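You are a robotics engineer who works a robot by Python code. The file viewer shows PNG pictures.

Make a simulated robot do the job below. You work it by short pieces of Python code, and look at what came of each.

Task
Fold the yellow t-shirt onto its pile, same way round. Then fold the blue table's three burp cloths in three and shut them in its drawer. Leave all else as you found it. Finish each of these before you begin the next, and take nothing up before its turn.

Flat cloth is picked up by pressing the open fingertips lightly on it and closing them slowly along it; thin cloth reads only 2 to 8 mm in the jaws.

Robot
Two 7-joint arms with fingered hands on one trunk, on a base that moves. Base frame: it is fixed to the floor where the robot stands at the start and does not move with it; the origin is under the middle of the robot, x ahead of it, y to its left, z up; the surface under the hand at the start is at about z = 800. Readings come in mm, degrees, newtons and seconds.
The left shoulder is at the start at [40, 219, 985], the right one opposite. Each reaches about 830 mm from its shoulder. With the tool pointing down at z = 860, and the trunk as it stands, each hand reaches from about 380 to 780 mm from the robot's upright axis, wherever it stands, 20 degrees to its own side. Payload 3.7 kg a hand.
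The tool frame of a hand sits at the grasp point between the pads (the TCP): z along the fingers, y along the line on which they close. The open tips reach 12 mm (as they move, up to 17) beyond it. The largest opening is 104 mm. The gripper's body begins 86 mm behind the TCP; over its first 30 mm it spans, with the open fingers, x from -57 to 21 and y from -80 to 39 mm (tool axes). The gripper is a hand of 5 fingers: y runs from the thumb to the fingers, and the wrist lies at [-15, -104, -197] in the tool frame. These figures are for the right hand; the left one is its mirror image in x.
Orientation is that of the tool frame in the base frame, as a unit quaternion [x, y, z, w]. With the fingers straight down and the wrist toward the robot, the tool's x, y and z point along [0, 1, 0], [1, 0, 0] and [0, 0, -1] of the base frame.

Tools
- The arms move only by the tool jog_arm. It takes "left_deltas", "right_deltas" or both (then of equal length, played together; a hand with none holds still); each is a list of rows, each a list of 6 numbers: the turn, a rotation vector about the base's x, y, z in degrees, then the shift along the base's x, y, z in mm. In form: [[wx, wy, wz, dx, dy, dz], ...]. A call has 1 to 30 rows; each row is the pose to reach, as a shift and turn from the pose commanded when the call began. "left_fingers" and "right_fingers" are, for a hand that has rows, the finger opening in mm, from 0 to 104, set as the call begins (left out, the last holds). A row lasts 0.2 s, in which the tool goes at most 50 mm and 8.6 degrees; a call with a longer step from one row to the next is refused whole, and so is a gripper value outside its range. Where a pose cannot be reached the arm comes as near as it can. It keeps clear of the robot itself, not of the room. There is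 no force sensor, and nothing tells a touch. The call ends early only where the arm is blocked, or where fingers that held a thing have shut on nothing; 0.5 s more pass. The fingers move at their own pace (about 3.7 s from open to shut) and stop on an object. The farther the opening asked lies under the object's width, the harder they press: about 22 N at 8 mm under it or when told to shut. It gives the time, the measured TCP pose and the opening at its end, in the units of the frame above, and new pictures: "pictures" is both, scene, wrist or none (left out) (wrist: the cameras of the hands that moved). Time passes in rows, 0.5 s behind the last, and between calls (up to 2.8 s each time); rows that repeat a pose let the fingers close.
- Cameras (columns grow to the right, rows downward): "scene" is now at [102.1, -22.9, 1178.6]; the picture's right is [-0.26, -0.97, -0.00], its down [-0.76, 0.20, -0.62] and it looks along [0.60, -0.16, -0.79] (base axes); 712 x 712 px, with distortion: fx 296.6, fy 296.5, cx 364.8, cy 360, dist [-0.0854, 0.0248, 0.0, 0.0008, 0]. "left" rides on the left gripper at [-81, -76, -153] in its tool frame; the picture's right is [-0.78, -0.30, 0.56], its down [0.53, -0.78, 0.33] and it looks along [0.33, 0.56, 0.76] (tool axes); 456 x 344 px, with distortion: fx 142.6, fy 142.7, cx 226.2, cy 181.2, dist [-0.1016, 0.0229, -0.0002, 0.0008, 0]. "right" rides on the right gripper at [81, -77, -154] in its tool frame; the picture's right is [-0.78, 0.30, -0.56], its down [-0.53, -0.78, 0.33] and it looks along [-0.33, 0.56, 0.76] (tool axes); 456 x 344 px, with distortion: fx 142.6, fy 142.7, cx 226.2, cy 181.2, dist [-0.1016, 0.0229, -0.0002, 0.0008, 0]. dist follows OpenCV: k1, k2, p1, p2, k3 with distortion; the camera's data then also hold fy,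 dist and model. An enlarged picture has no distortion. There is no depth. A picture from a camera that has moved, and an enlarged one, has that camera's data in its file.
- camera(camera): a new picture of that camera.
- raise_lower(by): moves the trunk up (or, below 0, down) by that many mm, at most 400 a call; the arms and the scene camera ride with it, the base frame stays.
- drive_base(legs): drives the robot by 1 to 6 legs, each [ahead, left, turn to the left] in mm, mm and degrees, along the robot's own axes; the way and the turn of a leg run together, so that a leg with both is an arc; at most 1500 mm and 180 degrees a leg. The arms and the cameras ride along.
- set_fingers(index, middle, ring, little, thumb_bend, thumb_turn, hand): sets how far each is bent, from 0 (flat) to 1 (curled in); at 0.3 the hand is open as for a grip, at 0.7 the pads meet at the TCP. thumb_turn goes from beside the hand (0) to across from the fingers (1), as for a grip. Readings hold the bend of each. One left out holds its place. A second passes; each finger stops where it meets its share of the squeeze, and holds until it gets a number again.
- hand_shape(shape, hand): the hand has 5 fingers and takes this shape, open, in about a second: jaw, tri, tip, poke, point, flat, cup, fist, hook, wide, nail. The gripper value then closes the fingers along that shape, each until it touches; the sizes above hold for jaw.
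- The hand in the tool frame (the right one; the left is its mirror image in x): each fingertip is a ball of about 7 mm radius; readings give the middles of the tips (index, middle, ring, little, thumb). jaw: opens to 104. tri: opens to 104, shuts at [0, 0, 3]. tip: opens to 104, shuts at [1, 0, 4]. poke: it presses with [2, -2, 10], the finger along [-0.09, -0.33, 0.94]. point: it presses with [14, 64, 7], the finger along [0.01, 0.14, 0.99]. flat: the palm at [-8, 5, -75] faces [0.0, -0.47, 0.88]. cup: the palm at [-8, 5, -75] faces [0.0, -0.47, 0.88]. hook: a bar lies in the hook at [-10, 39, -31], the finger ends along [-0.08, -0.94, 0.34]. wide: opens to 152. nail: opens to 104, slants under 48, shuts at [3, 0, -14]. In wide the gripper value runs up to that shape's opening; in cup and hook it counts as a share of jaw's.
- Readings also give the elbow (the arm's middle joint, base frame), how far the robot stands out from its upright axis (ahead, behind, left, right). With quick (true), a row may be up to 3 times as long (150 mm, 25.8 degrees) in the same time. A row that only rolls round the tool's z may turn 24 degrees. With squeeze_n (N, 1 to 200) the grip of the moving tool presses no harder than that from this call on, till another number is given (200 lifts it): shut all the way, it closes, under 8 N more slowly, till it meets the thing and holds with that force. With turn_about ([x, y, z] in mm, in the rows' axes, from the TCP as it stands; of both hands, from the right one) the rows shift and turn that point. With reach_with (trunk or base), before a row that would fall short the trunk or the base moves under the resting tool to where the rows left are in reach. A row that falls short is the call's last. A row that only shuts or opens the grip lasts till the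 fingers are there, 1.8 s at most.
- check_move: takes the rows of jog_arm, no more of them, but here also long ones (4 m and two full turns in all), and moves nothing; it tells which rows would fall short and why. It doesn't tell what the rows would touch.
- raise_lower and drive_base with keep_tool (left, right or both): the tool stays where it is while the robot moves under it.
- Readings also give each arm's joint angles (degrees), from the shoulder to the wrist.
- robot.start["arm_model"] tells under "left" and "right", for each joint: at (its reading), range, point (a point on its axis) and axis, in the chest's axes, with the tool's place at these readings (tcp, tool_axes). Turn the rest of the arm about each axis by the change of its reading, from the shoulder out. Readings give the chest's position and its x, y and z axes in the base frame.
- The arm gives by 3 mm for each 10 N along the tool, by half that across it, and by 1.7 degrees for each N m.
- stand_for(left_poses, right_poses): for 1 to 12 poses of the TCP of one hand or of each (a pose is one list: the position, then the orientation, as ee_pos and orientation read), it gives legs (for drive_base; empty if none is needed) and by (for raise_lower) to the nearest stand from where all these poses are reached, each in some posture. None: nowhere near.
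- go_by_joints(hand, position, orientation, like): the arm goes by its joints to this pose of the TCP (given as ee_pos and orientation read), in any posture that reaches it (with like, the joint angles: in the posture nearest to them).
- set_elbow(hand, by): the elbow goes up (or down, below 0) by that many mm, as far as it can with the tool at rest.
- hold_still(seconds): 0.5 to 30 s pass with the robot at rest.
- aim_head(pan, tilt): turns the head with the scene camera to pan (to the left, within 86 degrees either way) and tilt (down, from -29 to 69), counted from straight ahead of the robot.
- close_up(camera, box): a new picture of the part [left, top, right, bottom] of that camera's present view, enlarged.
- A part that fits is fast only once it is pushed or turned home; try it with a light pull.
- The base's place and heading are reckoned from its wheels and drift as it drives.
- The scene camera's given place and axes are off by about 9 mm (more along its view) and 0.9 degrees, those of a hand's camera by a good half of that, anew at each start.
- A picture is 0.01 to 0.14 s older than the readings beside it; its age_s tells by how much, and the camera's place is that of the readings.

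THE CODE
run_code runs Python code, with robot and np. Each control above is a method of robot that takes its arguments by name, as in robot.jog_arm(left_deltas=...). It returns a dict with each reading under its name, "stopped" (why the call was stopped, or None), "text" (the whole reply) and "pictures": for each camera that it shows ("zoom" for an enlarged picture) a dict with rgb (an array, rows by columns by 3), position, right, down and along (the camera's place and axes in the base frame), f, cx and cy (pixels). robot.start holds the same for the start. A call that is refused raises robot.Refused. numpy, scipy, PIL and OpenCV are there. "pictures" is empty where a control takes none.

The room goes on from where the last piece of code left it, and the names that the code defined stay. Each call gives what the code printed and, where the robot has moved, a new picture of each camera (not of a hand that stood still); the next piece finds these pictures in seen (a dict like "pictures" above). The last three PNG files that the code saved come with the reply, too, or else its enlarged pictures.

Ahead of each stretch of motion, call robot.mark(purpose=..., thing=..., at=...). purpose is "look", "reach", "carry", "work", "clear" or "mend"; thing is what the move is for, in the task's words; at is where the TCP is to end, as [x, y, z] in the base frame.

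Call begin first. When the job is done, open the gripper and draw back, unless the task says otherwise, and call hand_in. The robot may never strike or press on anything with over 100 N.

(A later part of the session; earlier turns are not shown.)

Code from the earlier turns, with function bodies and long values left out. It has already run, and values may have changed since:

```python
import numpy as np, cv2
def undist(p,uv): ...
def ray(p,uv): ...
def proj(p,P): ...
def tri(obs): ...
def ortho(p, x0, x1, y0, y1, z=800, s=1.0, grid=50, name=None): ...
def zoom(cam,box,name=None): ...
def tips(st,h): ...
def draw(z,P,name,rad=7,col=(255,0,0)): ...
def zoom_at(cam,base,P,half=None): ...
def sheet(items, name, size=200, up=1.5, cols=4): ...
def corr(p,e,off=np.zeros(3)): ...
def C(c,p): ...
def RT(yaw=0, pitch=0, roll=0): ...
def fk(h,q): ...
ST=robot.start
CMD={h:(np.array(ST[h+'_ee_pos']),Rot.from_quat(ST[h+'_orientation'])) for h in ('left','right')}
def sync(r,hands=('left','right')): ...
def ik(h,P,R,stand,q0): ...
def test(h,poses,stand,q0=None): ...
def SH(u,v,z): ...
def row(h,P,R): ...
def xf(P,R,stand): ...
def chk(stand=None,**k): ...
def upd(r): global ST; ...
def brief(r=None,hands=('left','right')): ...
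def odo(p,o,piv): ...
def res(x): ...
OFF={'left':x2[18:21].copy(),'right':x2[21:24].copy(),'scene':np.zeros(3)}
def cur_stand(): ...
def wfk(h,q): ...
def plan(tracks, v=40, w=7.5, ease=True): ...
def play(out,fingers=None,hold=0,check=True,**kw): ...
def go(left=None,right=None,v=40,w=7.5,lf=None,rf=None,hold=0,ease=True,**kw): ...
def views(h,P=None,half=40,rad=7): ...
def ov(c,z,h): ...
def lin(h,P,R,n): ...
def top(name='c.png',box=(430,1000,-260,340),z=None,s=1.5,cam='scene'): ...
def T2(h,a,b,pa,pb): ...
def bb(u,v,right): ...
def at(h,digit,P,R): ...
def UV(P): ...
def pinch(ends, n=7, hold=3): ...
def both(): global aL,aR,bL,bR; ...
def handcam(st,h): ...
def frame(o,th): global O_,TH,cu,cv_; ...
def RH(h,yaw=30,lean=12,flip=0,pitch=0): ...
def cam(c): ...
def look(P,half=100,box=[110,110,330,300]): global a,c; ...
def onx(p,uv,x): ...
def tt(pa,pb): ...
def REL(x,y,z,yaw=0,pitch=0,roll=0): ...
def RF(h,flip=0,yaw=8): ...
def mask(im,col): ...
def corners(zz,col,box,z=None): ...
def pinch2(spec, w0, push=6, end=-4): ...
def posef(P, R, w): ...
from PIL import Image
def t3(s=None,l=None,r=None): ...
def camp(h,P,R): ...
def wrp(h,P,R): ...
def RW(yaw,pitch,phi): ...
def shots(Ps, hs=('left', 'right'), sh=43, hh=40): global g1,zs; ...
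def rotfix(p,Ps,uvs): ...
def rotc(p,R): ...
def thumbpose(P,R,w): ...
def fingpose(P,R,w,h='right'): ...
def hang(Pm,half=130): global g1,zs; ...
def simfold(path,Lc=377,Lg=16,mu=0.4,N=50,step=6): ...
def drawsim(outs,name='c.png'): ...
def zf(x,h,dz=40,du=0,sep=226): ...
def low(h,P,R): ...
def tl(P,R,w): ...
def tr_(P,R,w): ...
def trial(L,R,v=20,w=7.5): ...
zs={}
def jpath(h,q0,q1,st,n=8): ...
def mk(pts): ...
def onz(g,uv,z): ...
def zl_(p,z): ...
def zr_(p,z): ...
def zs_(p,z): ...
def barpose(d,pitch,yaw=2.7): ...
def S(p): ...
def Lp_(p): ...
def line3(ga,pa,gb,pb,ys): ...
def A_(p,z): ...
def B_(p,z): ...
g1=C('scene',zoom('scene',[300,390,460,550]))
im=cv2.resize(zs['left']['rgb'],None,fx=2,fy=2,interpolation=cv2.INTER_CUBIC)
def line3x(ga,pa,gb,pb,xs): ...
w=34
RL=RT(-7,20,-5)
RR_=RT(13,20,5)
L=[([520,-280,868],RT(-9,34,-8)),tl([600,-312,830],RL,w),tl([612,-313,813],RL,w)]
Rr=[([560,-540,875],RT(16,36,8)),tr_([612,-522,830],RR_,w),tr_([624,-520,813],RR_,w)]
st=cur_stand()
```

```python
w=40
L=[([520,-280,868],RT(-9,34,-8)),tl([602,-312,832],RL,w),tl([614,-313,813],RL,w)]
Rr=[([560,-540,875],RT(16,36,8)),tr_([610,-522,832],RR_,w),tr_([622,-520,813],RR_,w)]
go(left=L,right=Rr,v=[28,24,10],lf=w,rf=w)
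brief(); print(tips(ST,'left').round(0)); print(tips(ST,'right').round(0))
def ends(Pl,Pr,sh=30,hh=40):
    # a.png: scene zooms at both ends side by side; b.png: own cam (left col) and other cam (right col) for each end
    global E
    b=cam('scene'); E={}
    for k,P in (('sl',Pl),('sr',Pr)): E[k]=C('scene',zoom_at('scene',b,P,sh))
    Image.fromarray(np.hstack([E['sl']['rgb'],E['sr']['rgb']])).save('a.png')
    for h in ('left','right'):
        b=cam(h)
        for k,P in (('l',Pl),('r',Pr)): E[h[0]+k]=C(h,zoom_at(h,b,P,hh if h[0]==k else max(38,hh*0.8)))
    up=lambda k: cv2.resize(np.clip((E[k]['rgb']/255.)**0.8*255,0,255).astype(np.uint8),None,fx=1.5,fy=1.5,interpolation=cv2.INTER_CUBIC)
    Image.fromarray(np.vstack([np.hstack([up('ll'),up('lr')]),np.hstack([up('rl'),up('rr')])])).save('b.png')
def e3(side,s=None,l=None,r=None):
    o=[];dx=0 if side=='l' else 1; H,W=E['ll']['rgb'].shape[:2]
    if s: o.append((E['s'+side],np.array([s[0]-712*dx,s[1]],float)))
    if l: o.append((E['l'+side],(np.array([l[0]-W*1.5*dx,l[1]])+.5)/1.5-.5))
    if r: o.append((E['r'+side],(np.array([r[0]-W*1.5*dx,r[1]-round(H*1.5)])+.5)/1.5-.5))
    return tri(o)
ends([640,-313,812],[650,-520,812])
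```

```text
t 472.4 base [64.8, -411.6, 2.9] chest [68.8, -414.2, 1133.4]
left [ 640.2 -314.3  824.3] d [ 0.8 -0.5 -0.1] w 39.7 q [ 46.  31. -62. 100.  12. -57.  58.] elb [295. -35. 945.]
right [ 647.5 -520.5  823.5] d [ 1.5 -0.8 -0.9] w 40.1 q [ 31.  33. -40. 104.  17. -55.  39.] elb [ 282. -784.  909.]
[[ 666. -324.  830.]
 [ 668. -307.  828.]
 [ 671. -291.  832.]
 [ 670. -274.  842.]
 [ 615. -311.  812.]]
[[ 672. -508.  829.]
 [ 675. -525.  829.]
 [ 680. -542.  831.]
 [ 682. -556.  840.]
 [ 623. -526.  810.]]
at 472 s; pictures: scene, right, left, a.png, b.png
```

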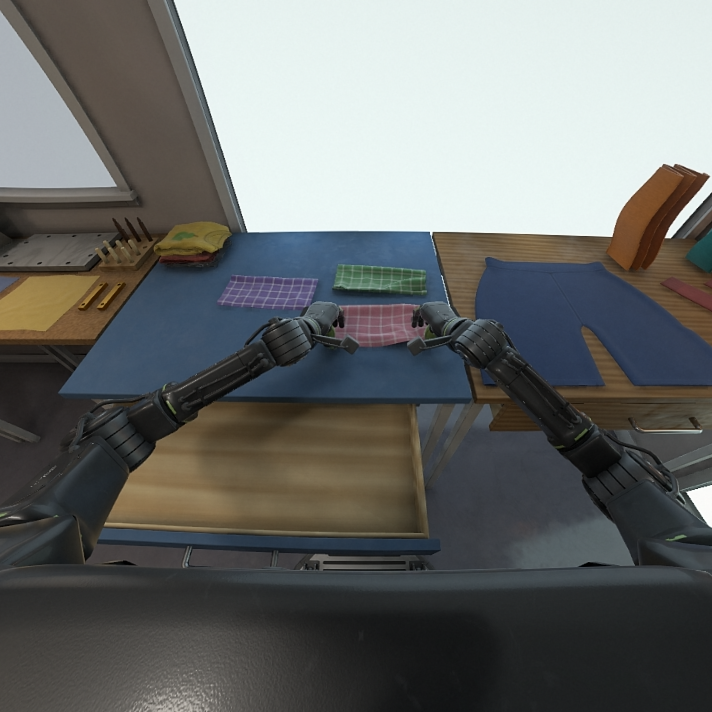

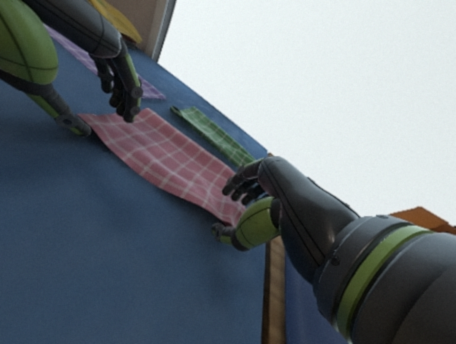

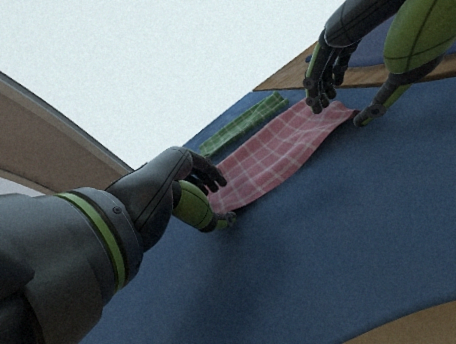

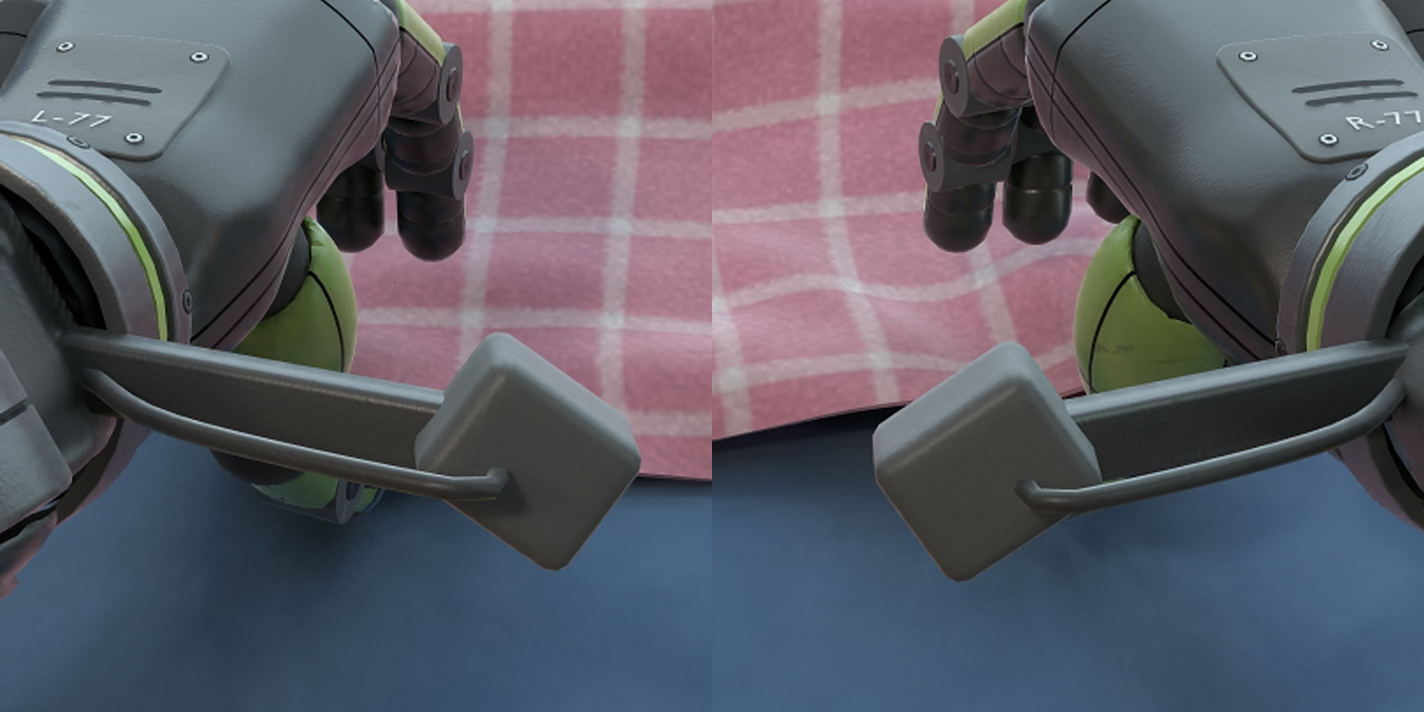

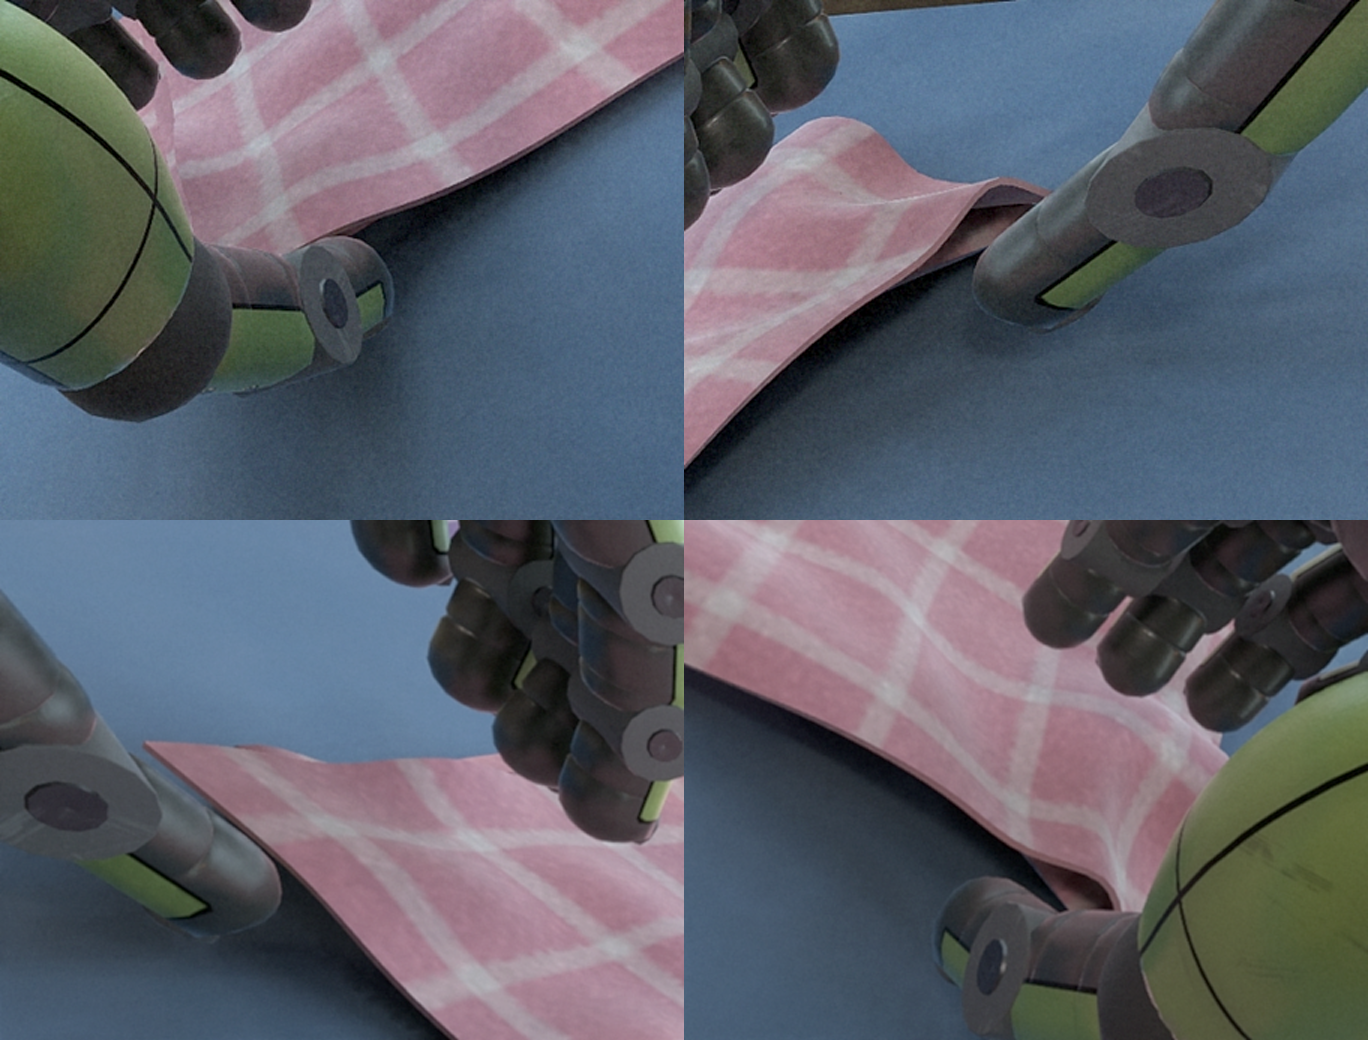

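```python
print('L thumb',e3('l',l=(350,280),r=(235,885)))
print('L hem s1',e3('l',l=(293,247),r=(228,826)),'s2',e3('l',l=(455,184),r=(413,1012)))
print('L X s1',e3('l',l=(272,218),r=(322,832)),'X s2',e3('l',l=(428,148),r=(470,975)))
print('L index',e3('l',s=(432,228),r=(607,795)))
print('R thumb',e3('r',l=(1018,282),r=(980,922)))
print('R hem s8',e3('r',l=(890,290),r=(1015,848)),'peak',e3('r',l=(1000,180),r=(1115,898)))
print('R X',e3('r',l=(880,278),r=(1020,803)))
print('R index',e3('r',s=(957,220),r=(1060,612)), 'mid',e3('r',s=(1036,212),l=(735,135),r=(1142,655)))
```

```text
L thumb (array([ 630.3, -309.7,  795.3]), [1.5, 1.5])
L hem s1 (array([ 632.9, -306. ,  804.6]), [3.1, 3.1]) s2 (array([ 640.3, -332.7,  787.4]), [3.6, 3.6])
L X s1 (array([ 650.5, -300.1,  796.9]), [2.9, 2.9]) X s2 (array([ 650.4, -331.2,  790.4]), [2.4, 2.4])
L index (array([ 675.5, -326. ,  819. ]), [0.4, 0.4])
R thumb (array([ 635.9, -522.7,  801.8]), [2.4, 2.4])
R hem s8 (array([ 661.2, -525.6,  793.1]), [2.6, 2.6]) peak (array([ 657.2, -542.7,  803.1]), [2.8, 2.8])
R X (array([ 659.6, -520.5,  801.2]), [0.4, 0.4])
R index (array([ 682.7, -504. ,  821.5]), [1.9, 1.9]) mid (array([ 682. , -519. ,  827.3]), [2.0, 2.8, 2.9])
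at 472 s; pictures: none, as the robot has not moved
```

```python
def scoop(h,F,yaw,roll,w,zT):
    # F: told middle of the index/middle tips; thumb centre kept at height zT
    D=w+14; pit=np.degrees(np.arcsin(np.clip((F[2]-zT)/D,-.9,.9)))
    R=RT(yaw,pit,roll); return (np.array(F,float)-R.apply([0,w/2+7,3.5]),R)
FL=[663,-316,817.5]; FR=[676,-517,817.5]
L=[scoop('left',FL,-7,-5,40,807.5)]; Rr=[scoop('right',FR,13,5,40,807.5)]
robot.mark(purpose='reach',thing='pink burp cloth',at=[657,-315,815])
go(left=L,right=Rr,v=5,w=3.5,ease=False)
brief(); print(tips(ST,'left').round(0)[[0,1,4]]); print(tips(ST,'right').round(0)[[0,1,4]])
ws=[max(40-5.0*max(k-0.3,0),5) for k in range(1,9)]
out={'left':[scoop('left',FL,-7,-5,x,807.5) for x in ws],'right':[scoop('right',FR,13,5,x,807.5) for x in ws]}
print([round(np.degrees((b[1]*a[1].inv()).magnitude()),1) for a,b in zip(out['left'],out['left'][1:])])
play(out,{'left':0,'right':0},hold=3)
brief(); print(tips(ST,'left').round(0)[[0,1,4]]); print(tips(ST,'right').round(0)[[0,1,4]])
ends([655,-313,815],[668,-520,815])
```

```text
t 473.5 base [64.8, -411.6, 2.9] chest [69.3, -414.2, 1133.4]
left [ 637.6 -312.9  815.9] d [ 1.5 -0.5 -0. ] w 39.7 q [ 50.  29. -62.  96.  24. -63.  53.] elb [313. -43. 959.]
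right [ 651.1 -523.6  814.4] d [ 1.5 -0.2 -1.5] w 40.1 q [ 37.  32. -42.  98.  26. -62.  35.] elb [ 307. -776.  923.]
[[ 664. -323.  817.]
 [ 666. -306.  815.]
 [ 611. -309.  808.]]
[[ 676. -511.  816.]
 [ 680. -528.  815.]
 [ 625. -530.  806.]]
[np.float64(1.3), np.float64(1.6), np.float64(2.1), np.float64(2.8), np.float64(3.9), np.float64(6.1), np.float64(2.6)]
t 475.9 base [64.8, -411.6, 2.9] chest [68.3, -414.0, 1133.5]
left [ 653.2 -315.4  815.7] d [ 0.  -0.9  0.2] w 0.0 q [ 38.  29. -58.  98.  -8. -47.  65.] elb [269. -43. 915.]
right [ 667.  -520.4  814.7] d [ 0.6 -0.9 -0.8] w 0.0 q [ 25.  31. -37. 100.   4. -39.  43.] elb [ 258. -775.  888.]
[[ 656. -323.  814.]
 [ 661. -303.  812.]
 [ 650. -312.  809.]]
[[ 669. -514.  812.]
 [ 673. -525.  812.]
 [ 661. -521.  805.]]
at 476 s; pictures: scene, right, left, a.png, b.png
```

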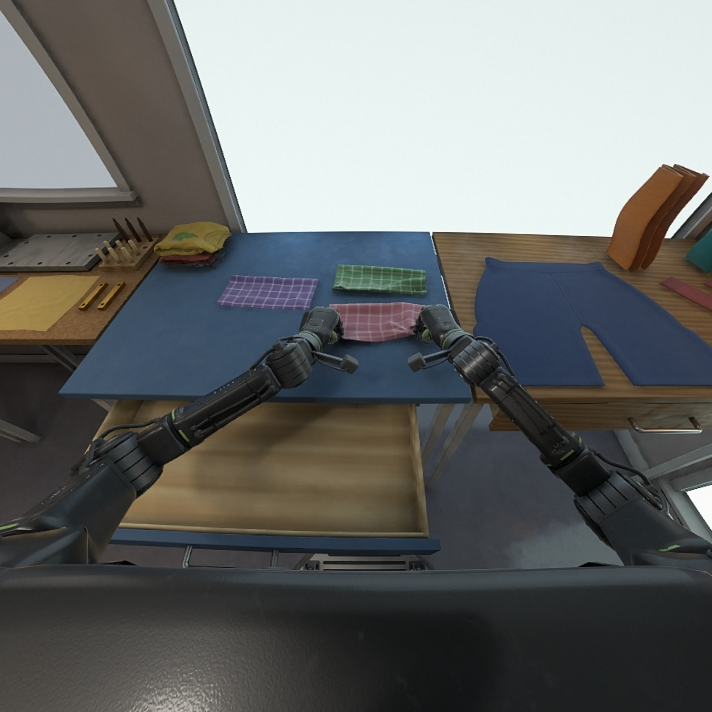

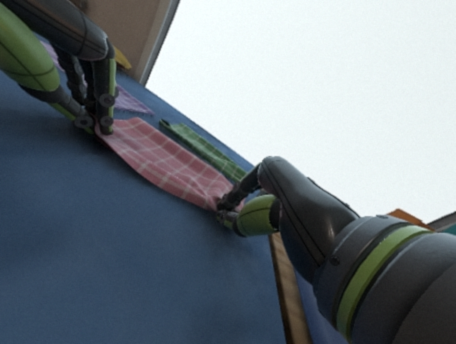

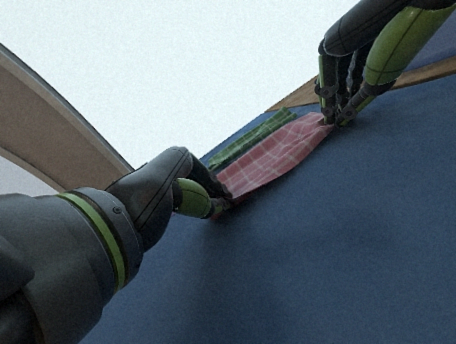

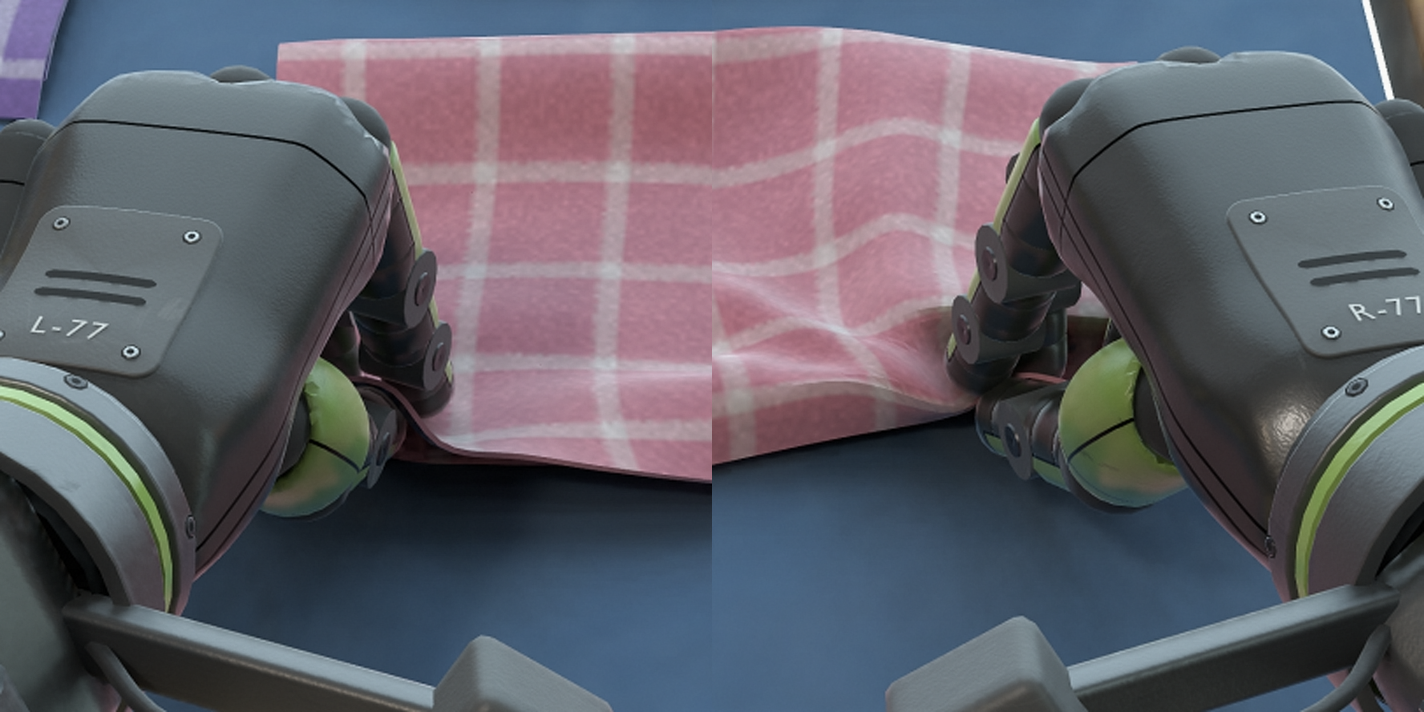

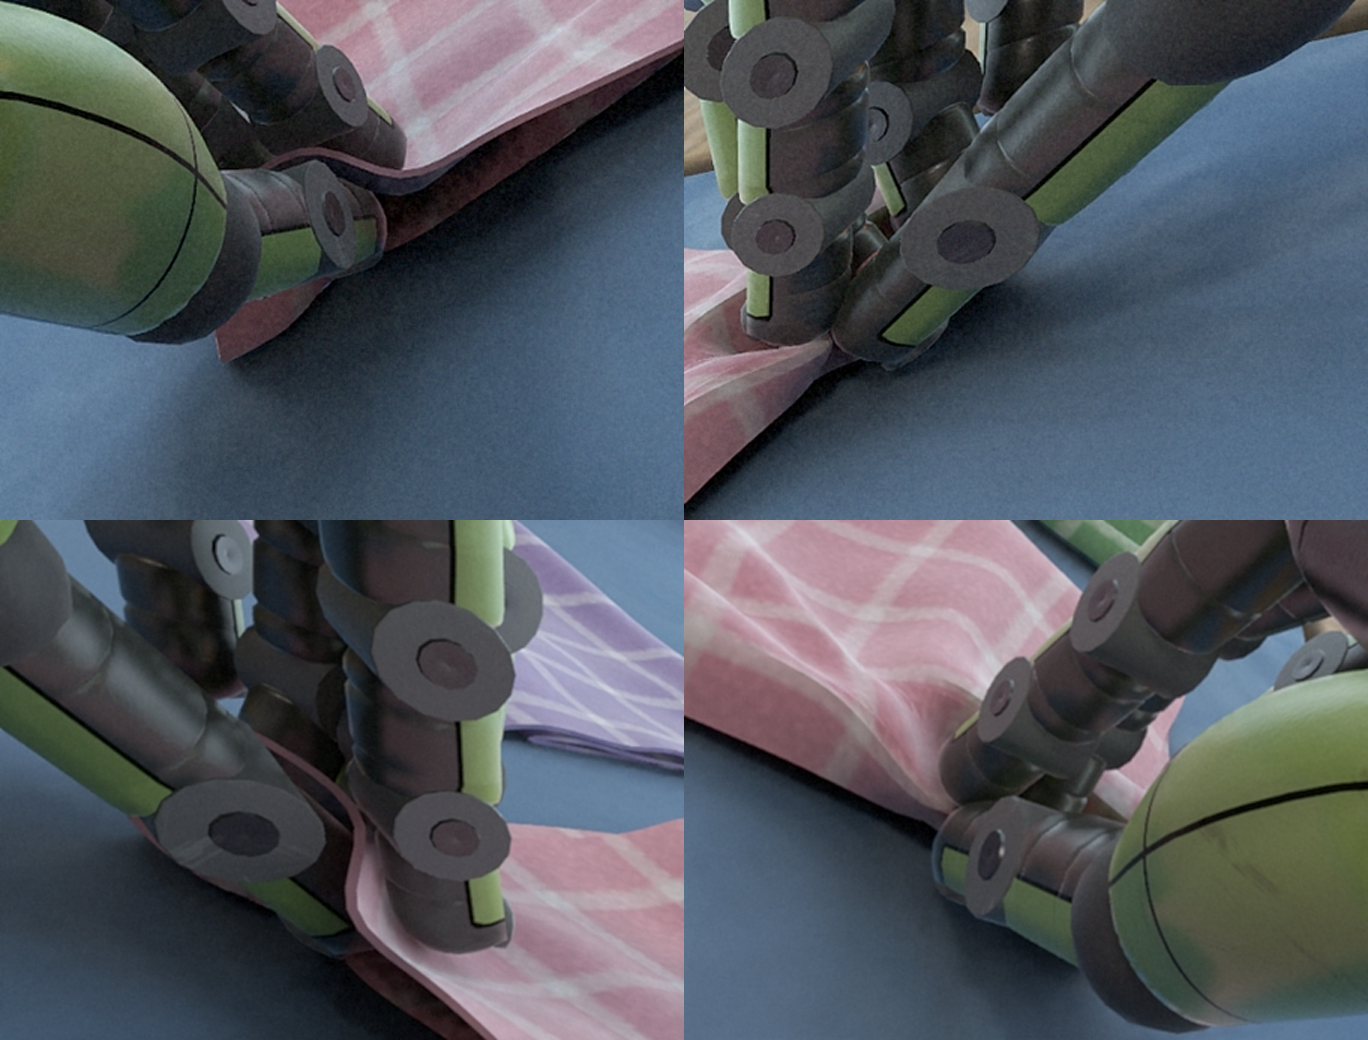

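```python
robot.mark(purpose='carry',thing='pink burp cloth',at=[358,-205,715])
go(left=[(CMD['left'][0]+[0,1,26],CMD['left'][1])],right=[(CMD['right'][0]+[0,-1,26],CMD['right'][1])],v=9)
brief()
ends([655,-313,828],[668,-520,828],hh=46)
```

```text
t 477.2 base [64.8, -411.6, 2.9] chest [68.9, -414.0, 1132.6]
left [ 654.1 -314.   840.9] d [ 0.9 -0.5 -0.6] w 0.0 q [ 41.  31. -59. 101.  -4. -50.  64.] elb [278. -35. 927.]
right [ 668.6 -520.2  840.2] d [ 2.2  0.3 -1.3] w 0.0 q [ 27.  32. -37. 103.   7. -43.  42.] elb [ 267. -780.  895.]
at 477 s; pictures: scene, right, left, a.png, b.png
```

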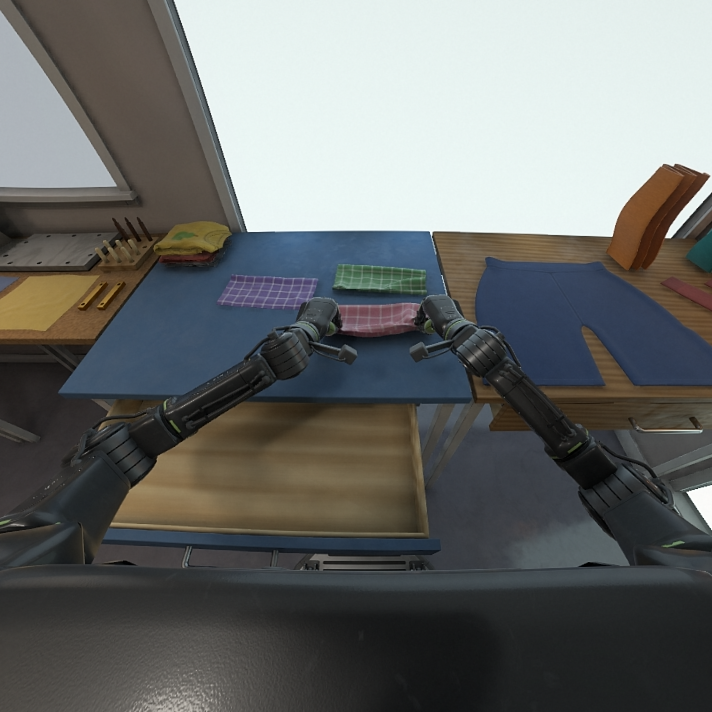

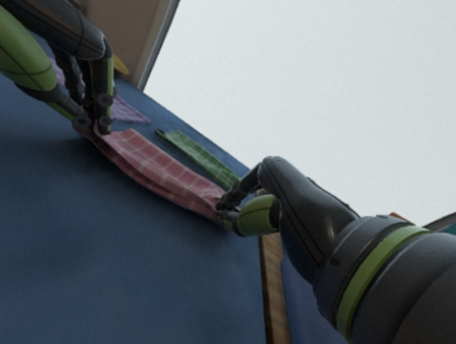

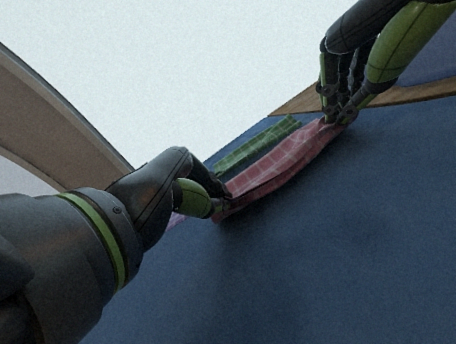

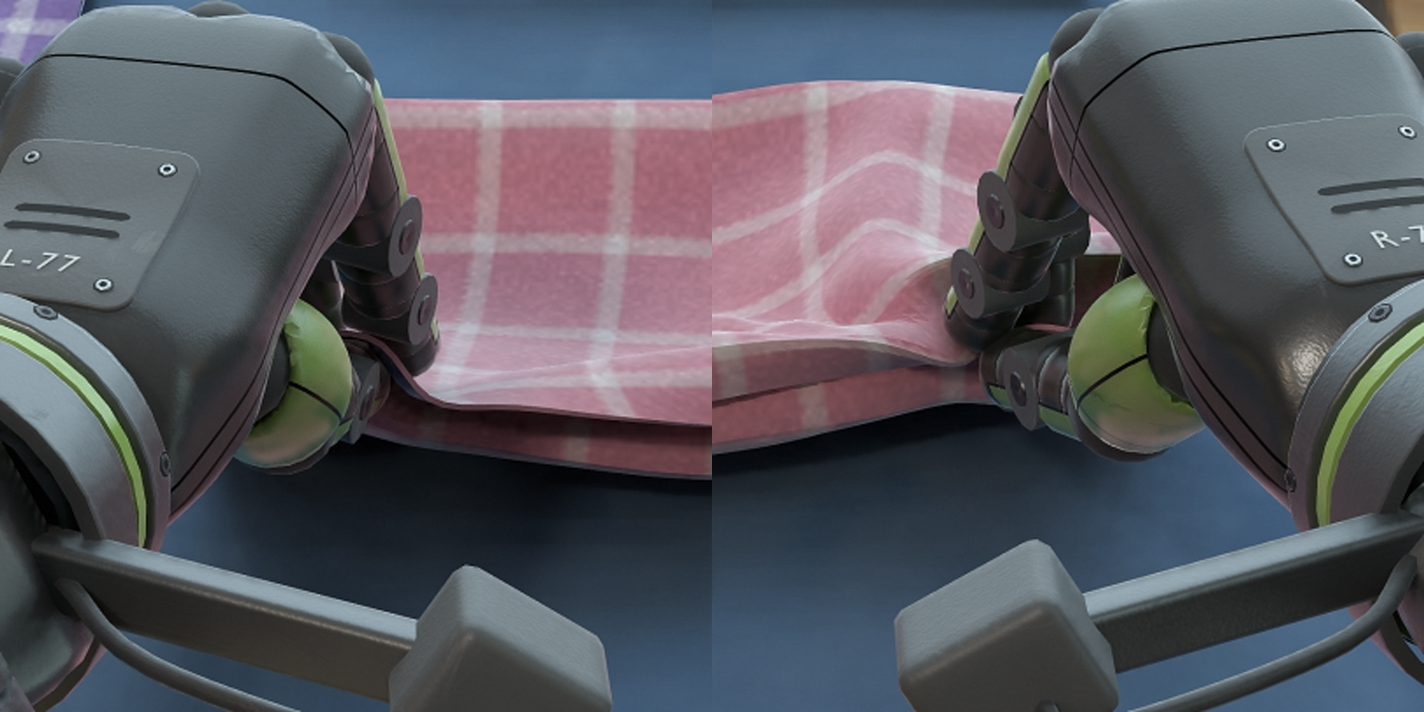

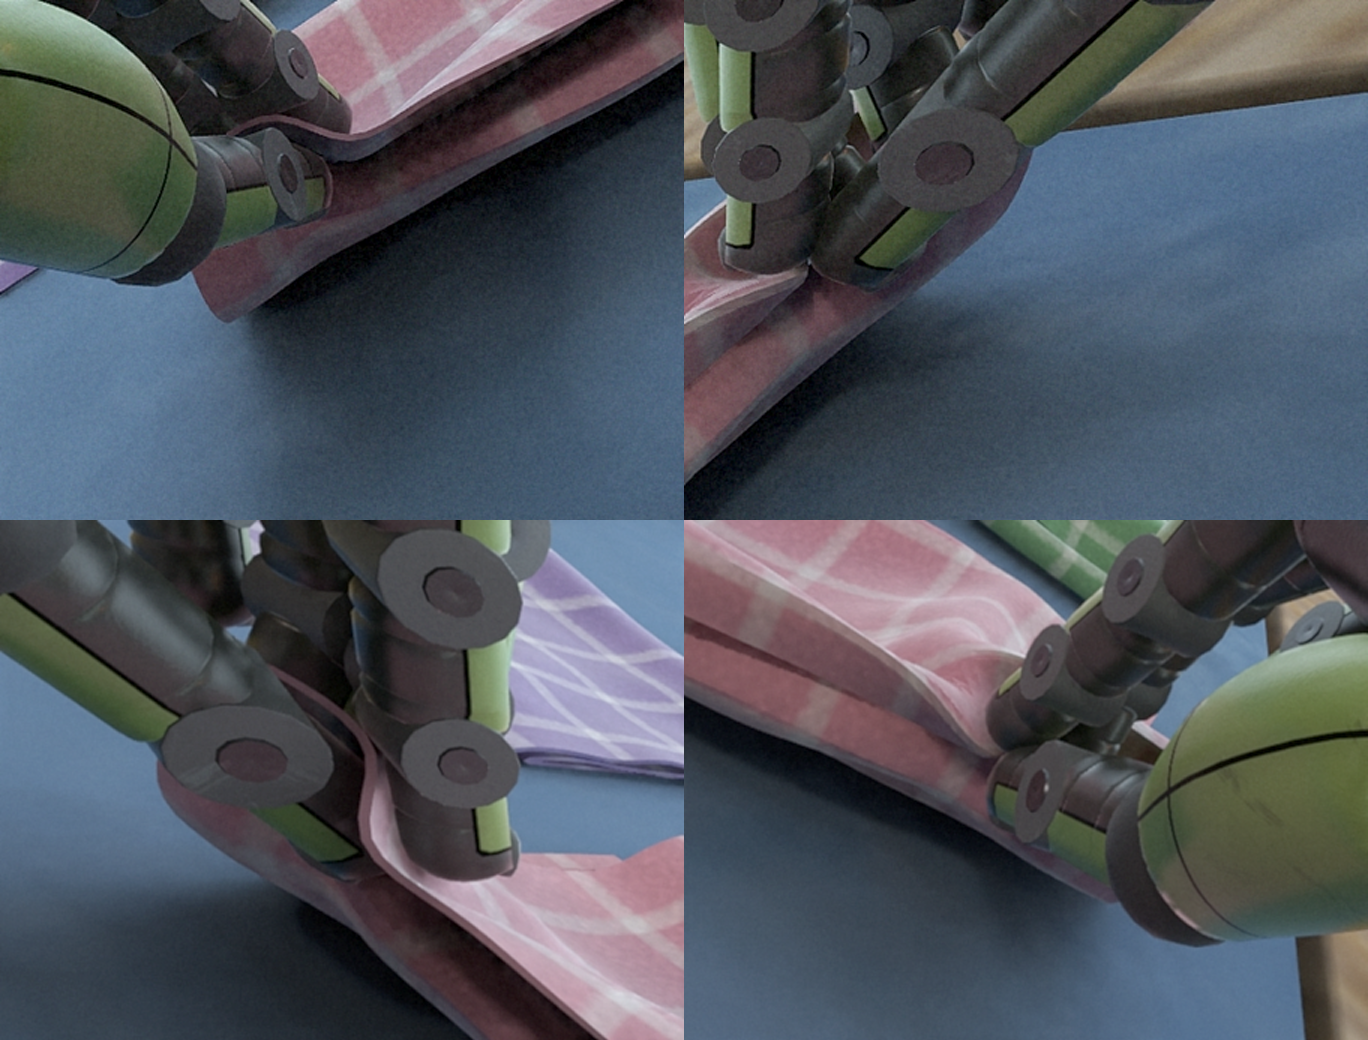

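```python
L=[([660,-313,880],RT(-7,26,-5))]; Rr=[([672,-521,880],RT(13,26,5))]
go(left=L,right=Rr,v=11)
brief()
shots([665,-415,850],sh=66,hh=85)
```

```text
t 478.7 base [64.8, -411.6, 2.9] chest [69.4, -414.2, 1133.6]
left [ 660.7 -313.7  879.4] d [ 0.7 -0.7 -0.6] w 0.0 q [ 49.  31. -59. 102.  11. -58.  58.] elb [305. -34. 957.]
right [ 673.7 -520.8  878.6] d [ 1.7  0.2 -1.4] w 0.0 q [ 36.  34. -39. 104.  17. -54.  39.] elb [ 300. -786.  924.]
at 479 s; pictures: scene, right, left, a.png, b.png
```

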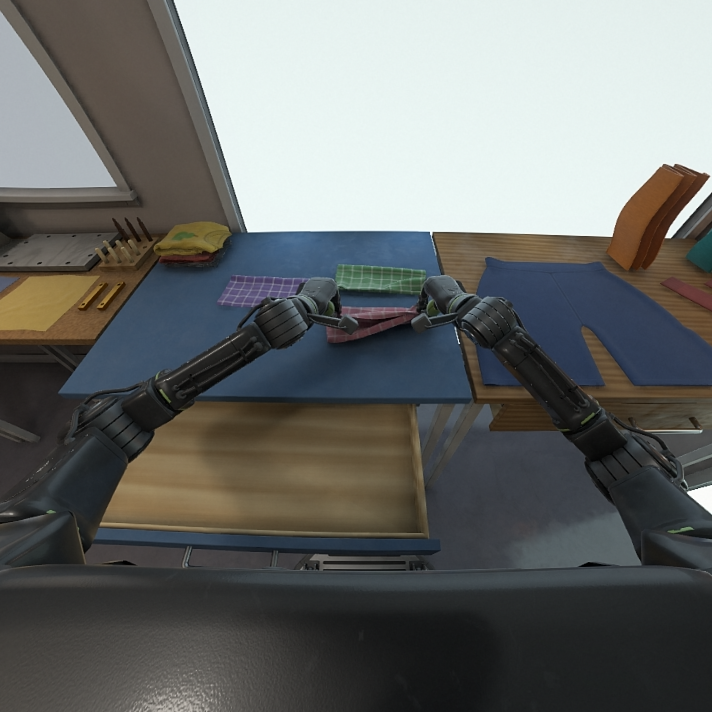

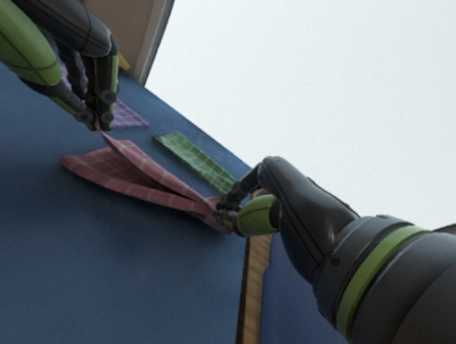

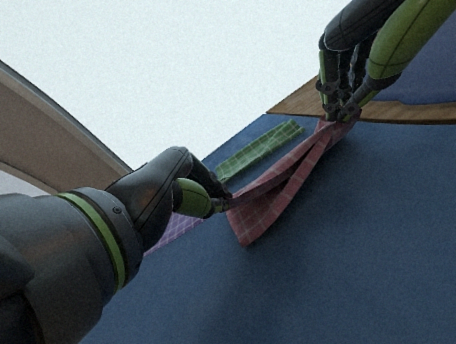

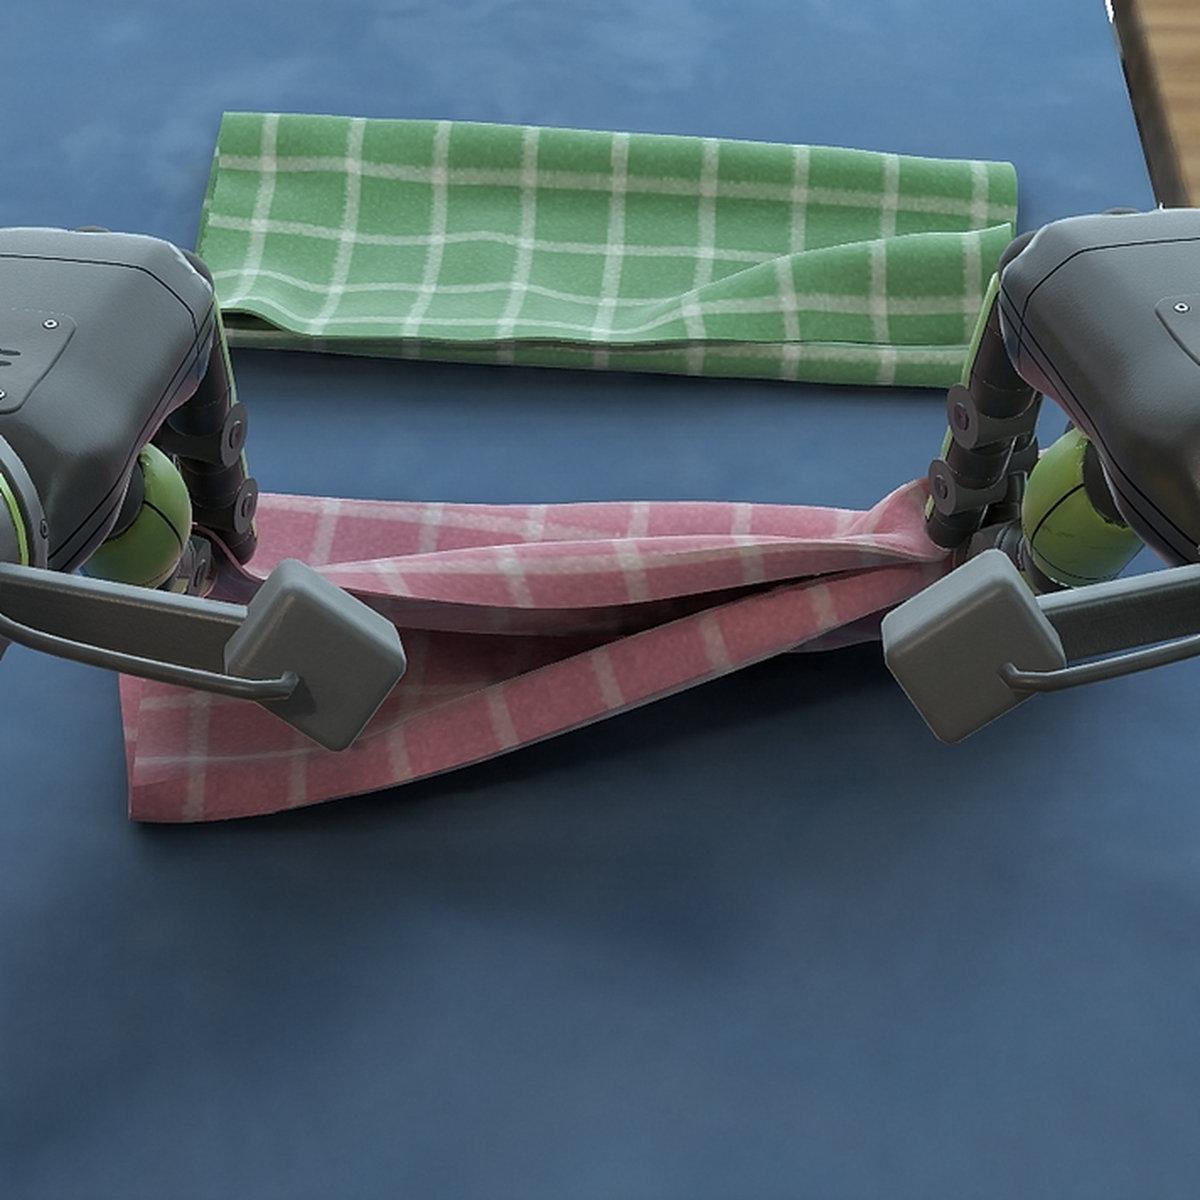

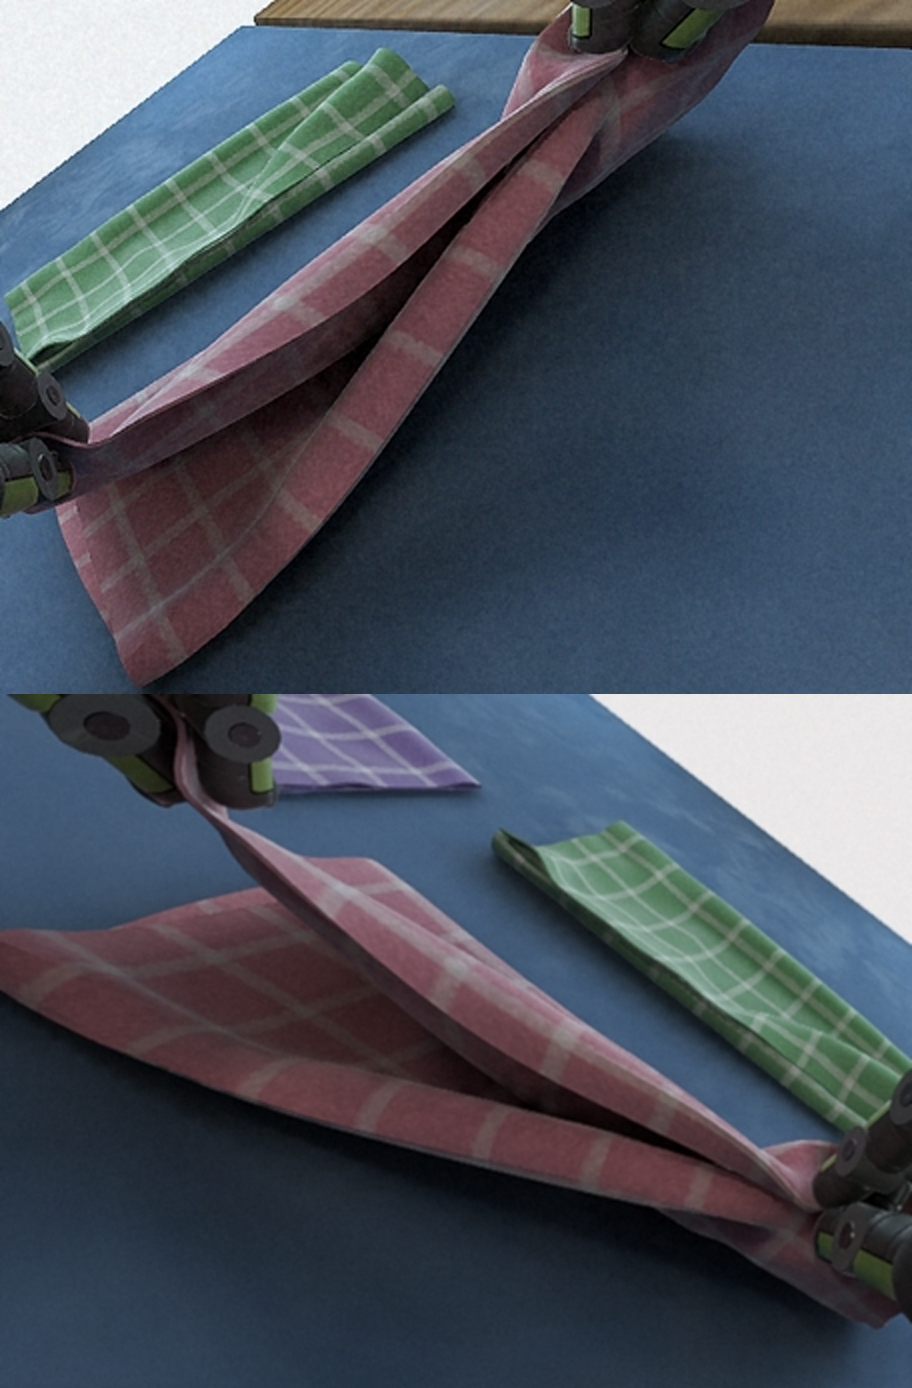

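```python
print('corner',t3(s=(129,820),l=(133,687)))
for nm,s_,l_,r_ in [('s1',(194,820),(178,655),(25,1008)),('s2',(297,806),(248,603),(122,1058)),('s3',(403,780),(320,527),(240,1100)),('s4',(508,746),(376,450),(358,1132)),('s5',(620,706),(443,362),(472,1163)),('s6',(725,668),(500,275),(583,1188))]:
    print(nm,t3(s=s_,l=l_,r=r_))
print('far fold',t3(s=(330,500),r=(385,878)))
print('lindex',t3(s=(228,537),l=(62,420),r=(237,785)))
```

```text
corner (array([ 634.4, -293.3,  803.1]), [2.7, 2.7])
s1 (array([ 643.7, -308.3,  790.5]), [1.6, 4.6, 3.6])
s2 (array([ 644.1, -336.9,  796.1]), [1.5, 3.5, 3.3])
s3 (array([ 648.2, -367.2,  804.1]), [0.3, 2.7, 3.0])
s4 (array([ 656.2, -394.8,  810.7]), [0.2, 3.0, 3.0])
s5 (array([ 660.5, -424.6,  822.8]), [0.4, 2.9, 3.3])
s6 (array([ 668.4, -452.2,  831.5]), [0.6, 3.4, 3.2])
far fold (array([ 704.5, -344. ,  848.6]), [3.1, 3.1])
lindex (array([ 673.7, -322. ,  869.2]), [2.1, 5.8, 4.0])
at 479 s; pictures: none, as the robot has not moved
```

```python
robot.mark(purpose='mend',thing='pink burp cloth',at=[675,-320,835])
Rr=[([670,-521,878],RT(19,30,8)),([668,-521,876],RT(24,33,11))]
L=[([652,-315,850],RT(-9,34,-7)),([646,-316,830],RT(-10,42,-8))]
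go(left=L,right=Rr,v=12)
RL=RT(-12,45,-8)
T0=CMD['left'][0]+CMD['left'][1].apply([0,-7,2.3])+OFF['left']
print(T0)
rows=[]
for k in range(1,9):
    wk=min(5.2*max(k-0.3,0),64); T=T0+np.array([-1,0,0])*np.interp(k,[0,2,8],[0,0,28])+[0,0,np.interp(k,[0,8],[0,-2])]
    rows.append(tl(T,RT(-10-k*0.25,42+k*0.4,-8),wk))
play({'left':rows},{'left':62})
w=62
L=[tl([615,-370,822],RT(-16,45,-8),w),tl([628,-412,811],RT(-18,45,-8),w)]
print(trial(L,None),np.linalg.norm(camp('left',*L[-1])-camp('right',*CMD['right'])))
go(left=L,v=[18,13])
brief(); print(tips(ST,'left').round(0))
shots([660,-400,825],sh=50,hh=70)
```

```text
[ 641.3 -317.7  823.6]
(7, 'every row is in reach') 142.19627631918857
t 484.8 base [64.8, -411.6, 2.9] chest [69.0, -414.7, 1133.3]
left [ 653.9 -417.9  839.1] d [ 0.8 -0.4 -0.4] w 63.4 q [ 34.  19. -57.  92. -24. -30.  68.] elb [270. -94. 889.]
right [ 669.7 -521.4  874.7] d [ 1.7 -0.4 -1.3] w 0.0 q [ 37.  43. -44. 100.  38. -29.  27.] elb [ 286. -827.  948.]
[[ 679. -433.  864.]
 [ 687. -417.  862.]
 [ 690. -402.  863.]
 [ 692. -383.  872.]
 [ 629. -410.  809.]]
at 485 s; pictures: scene, right, left, a.png, b.png
```

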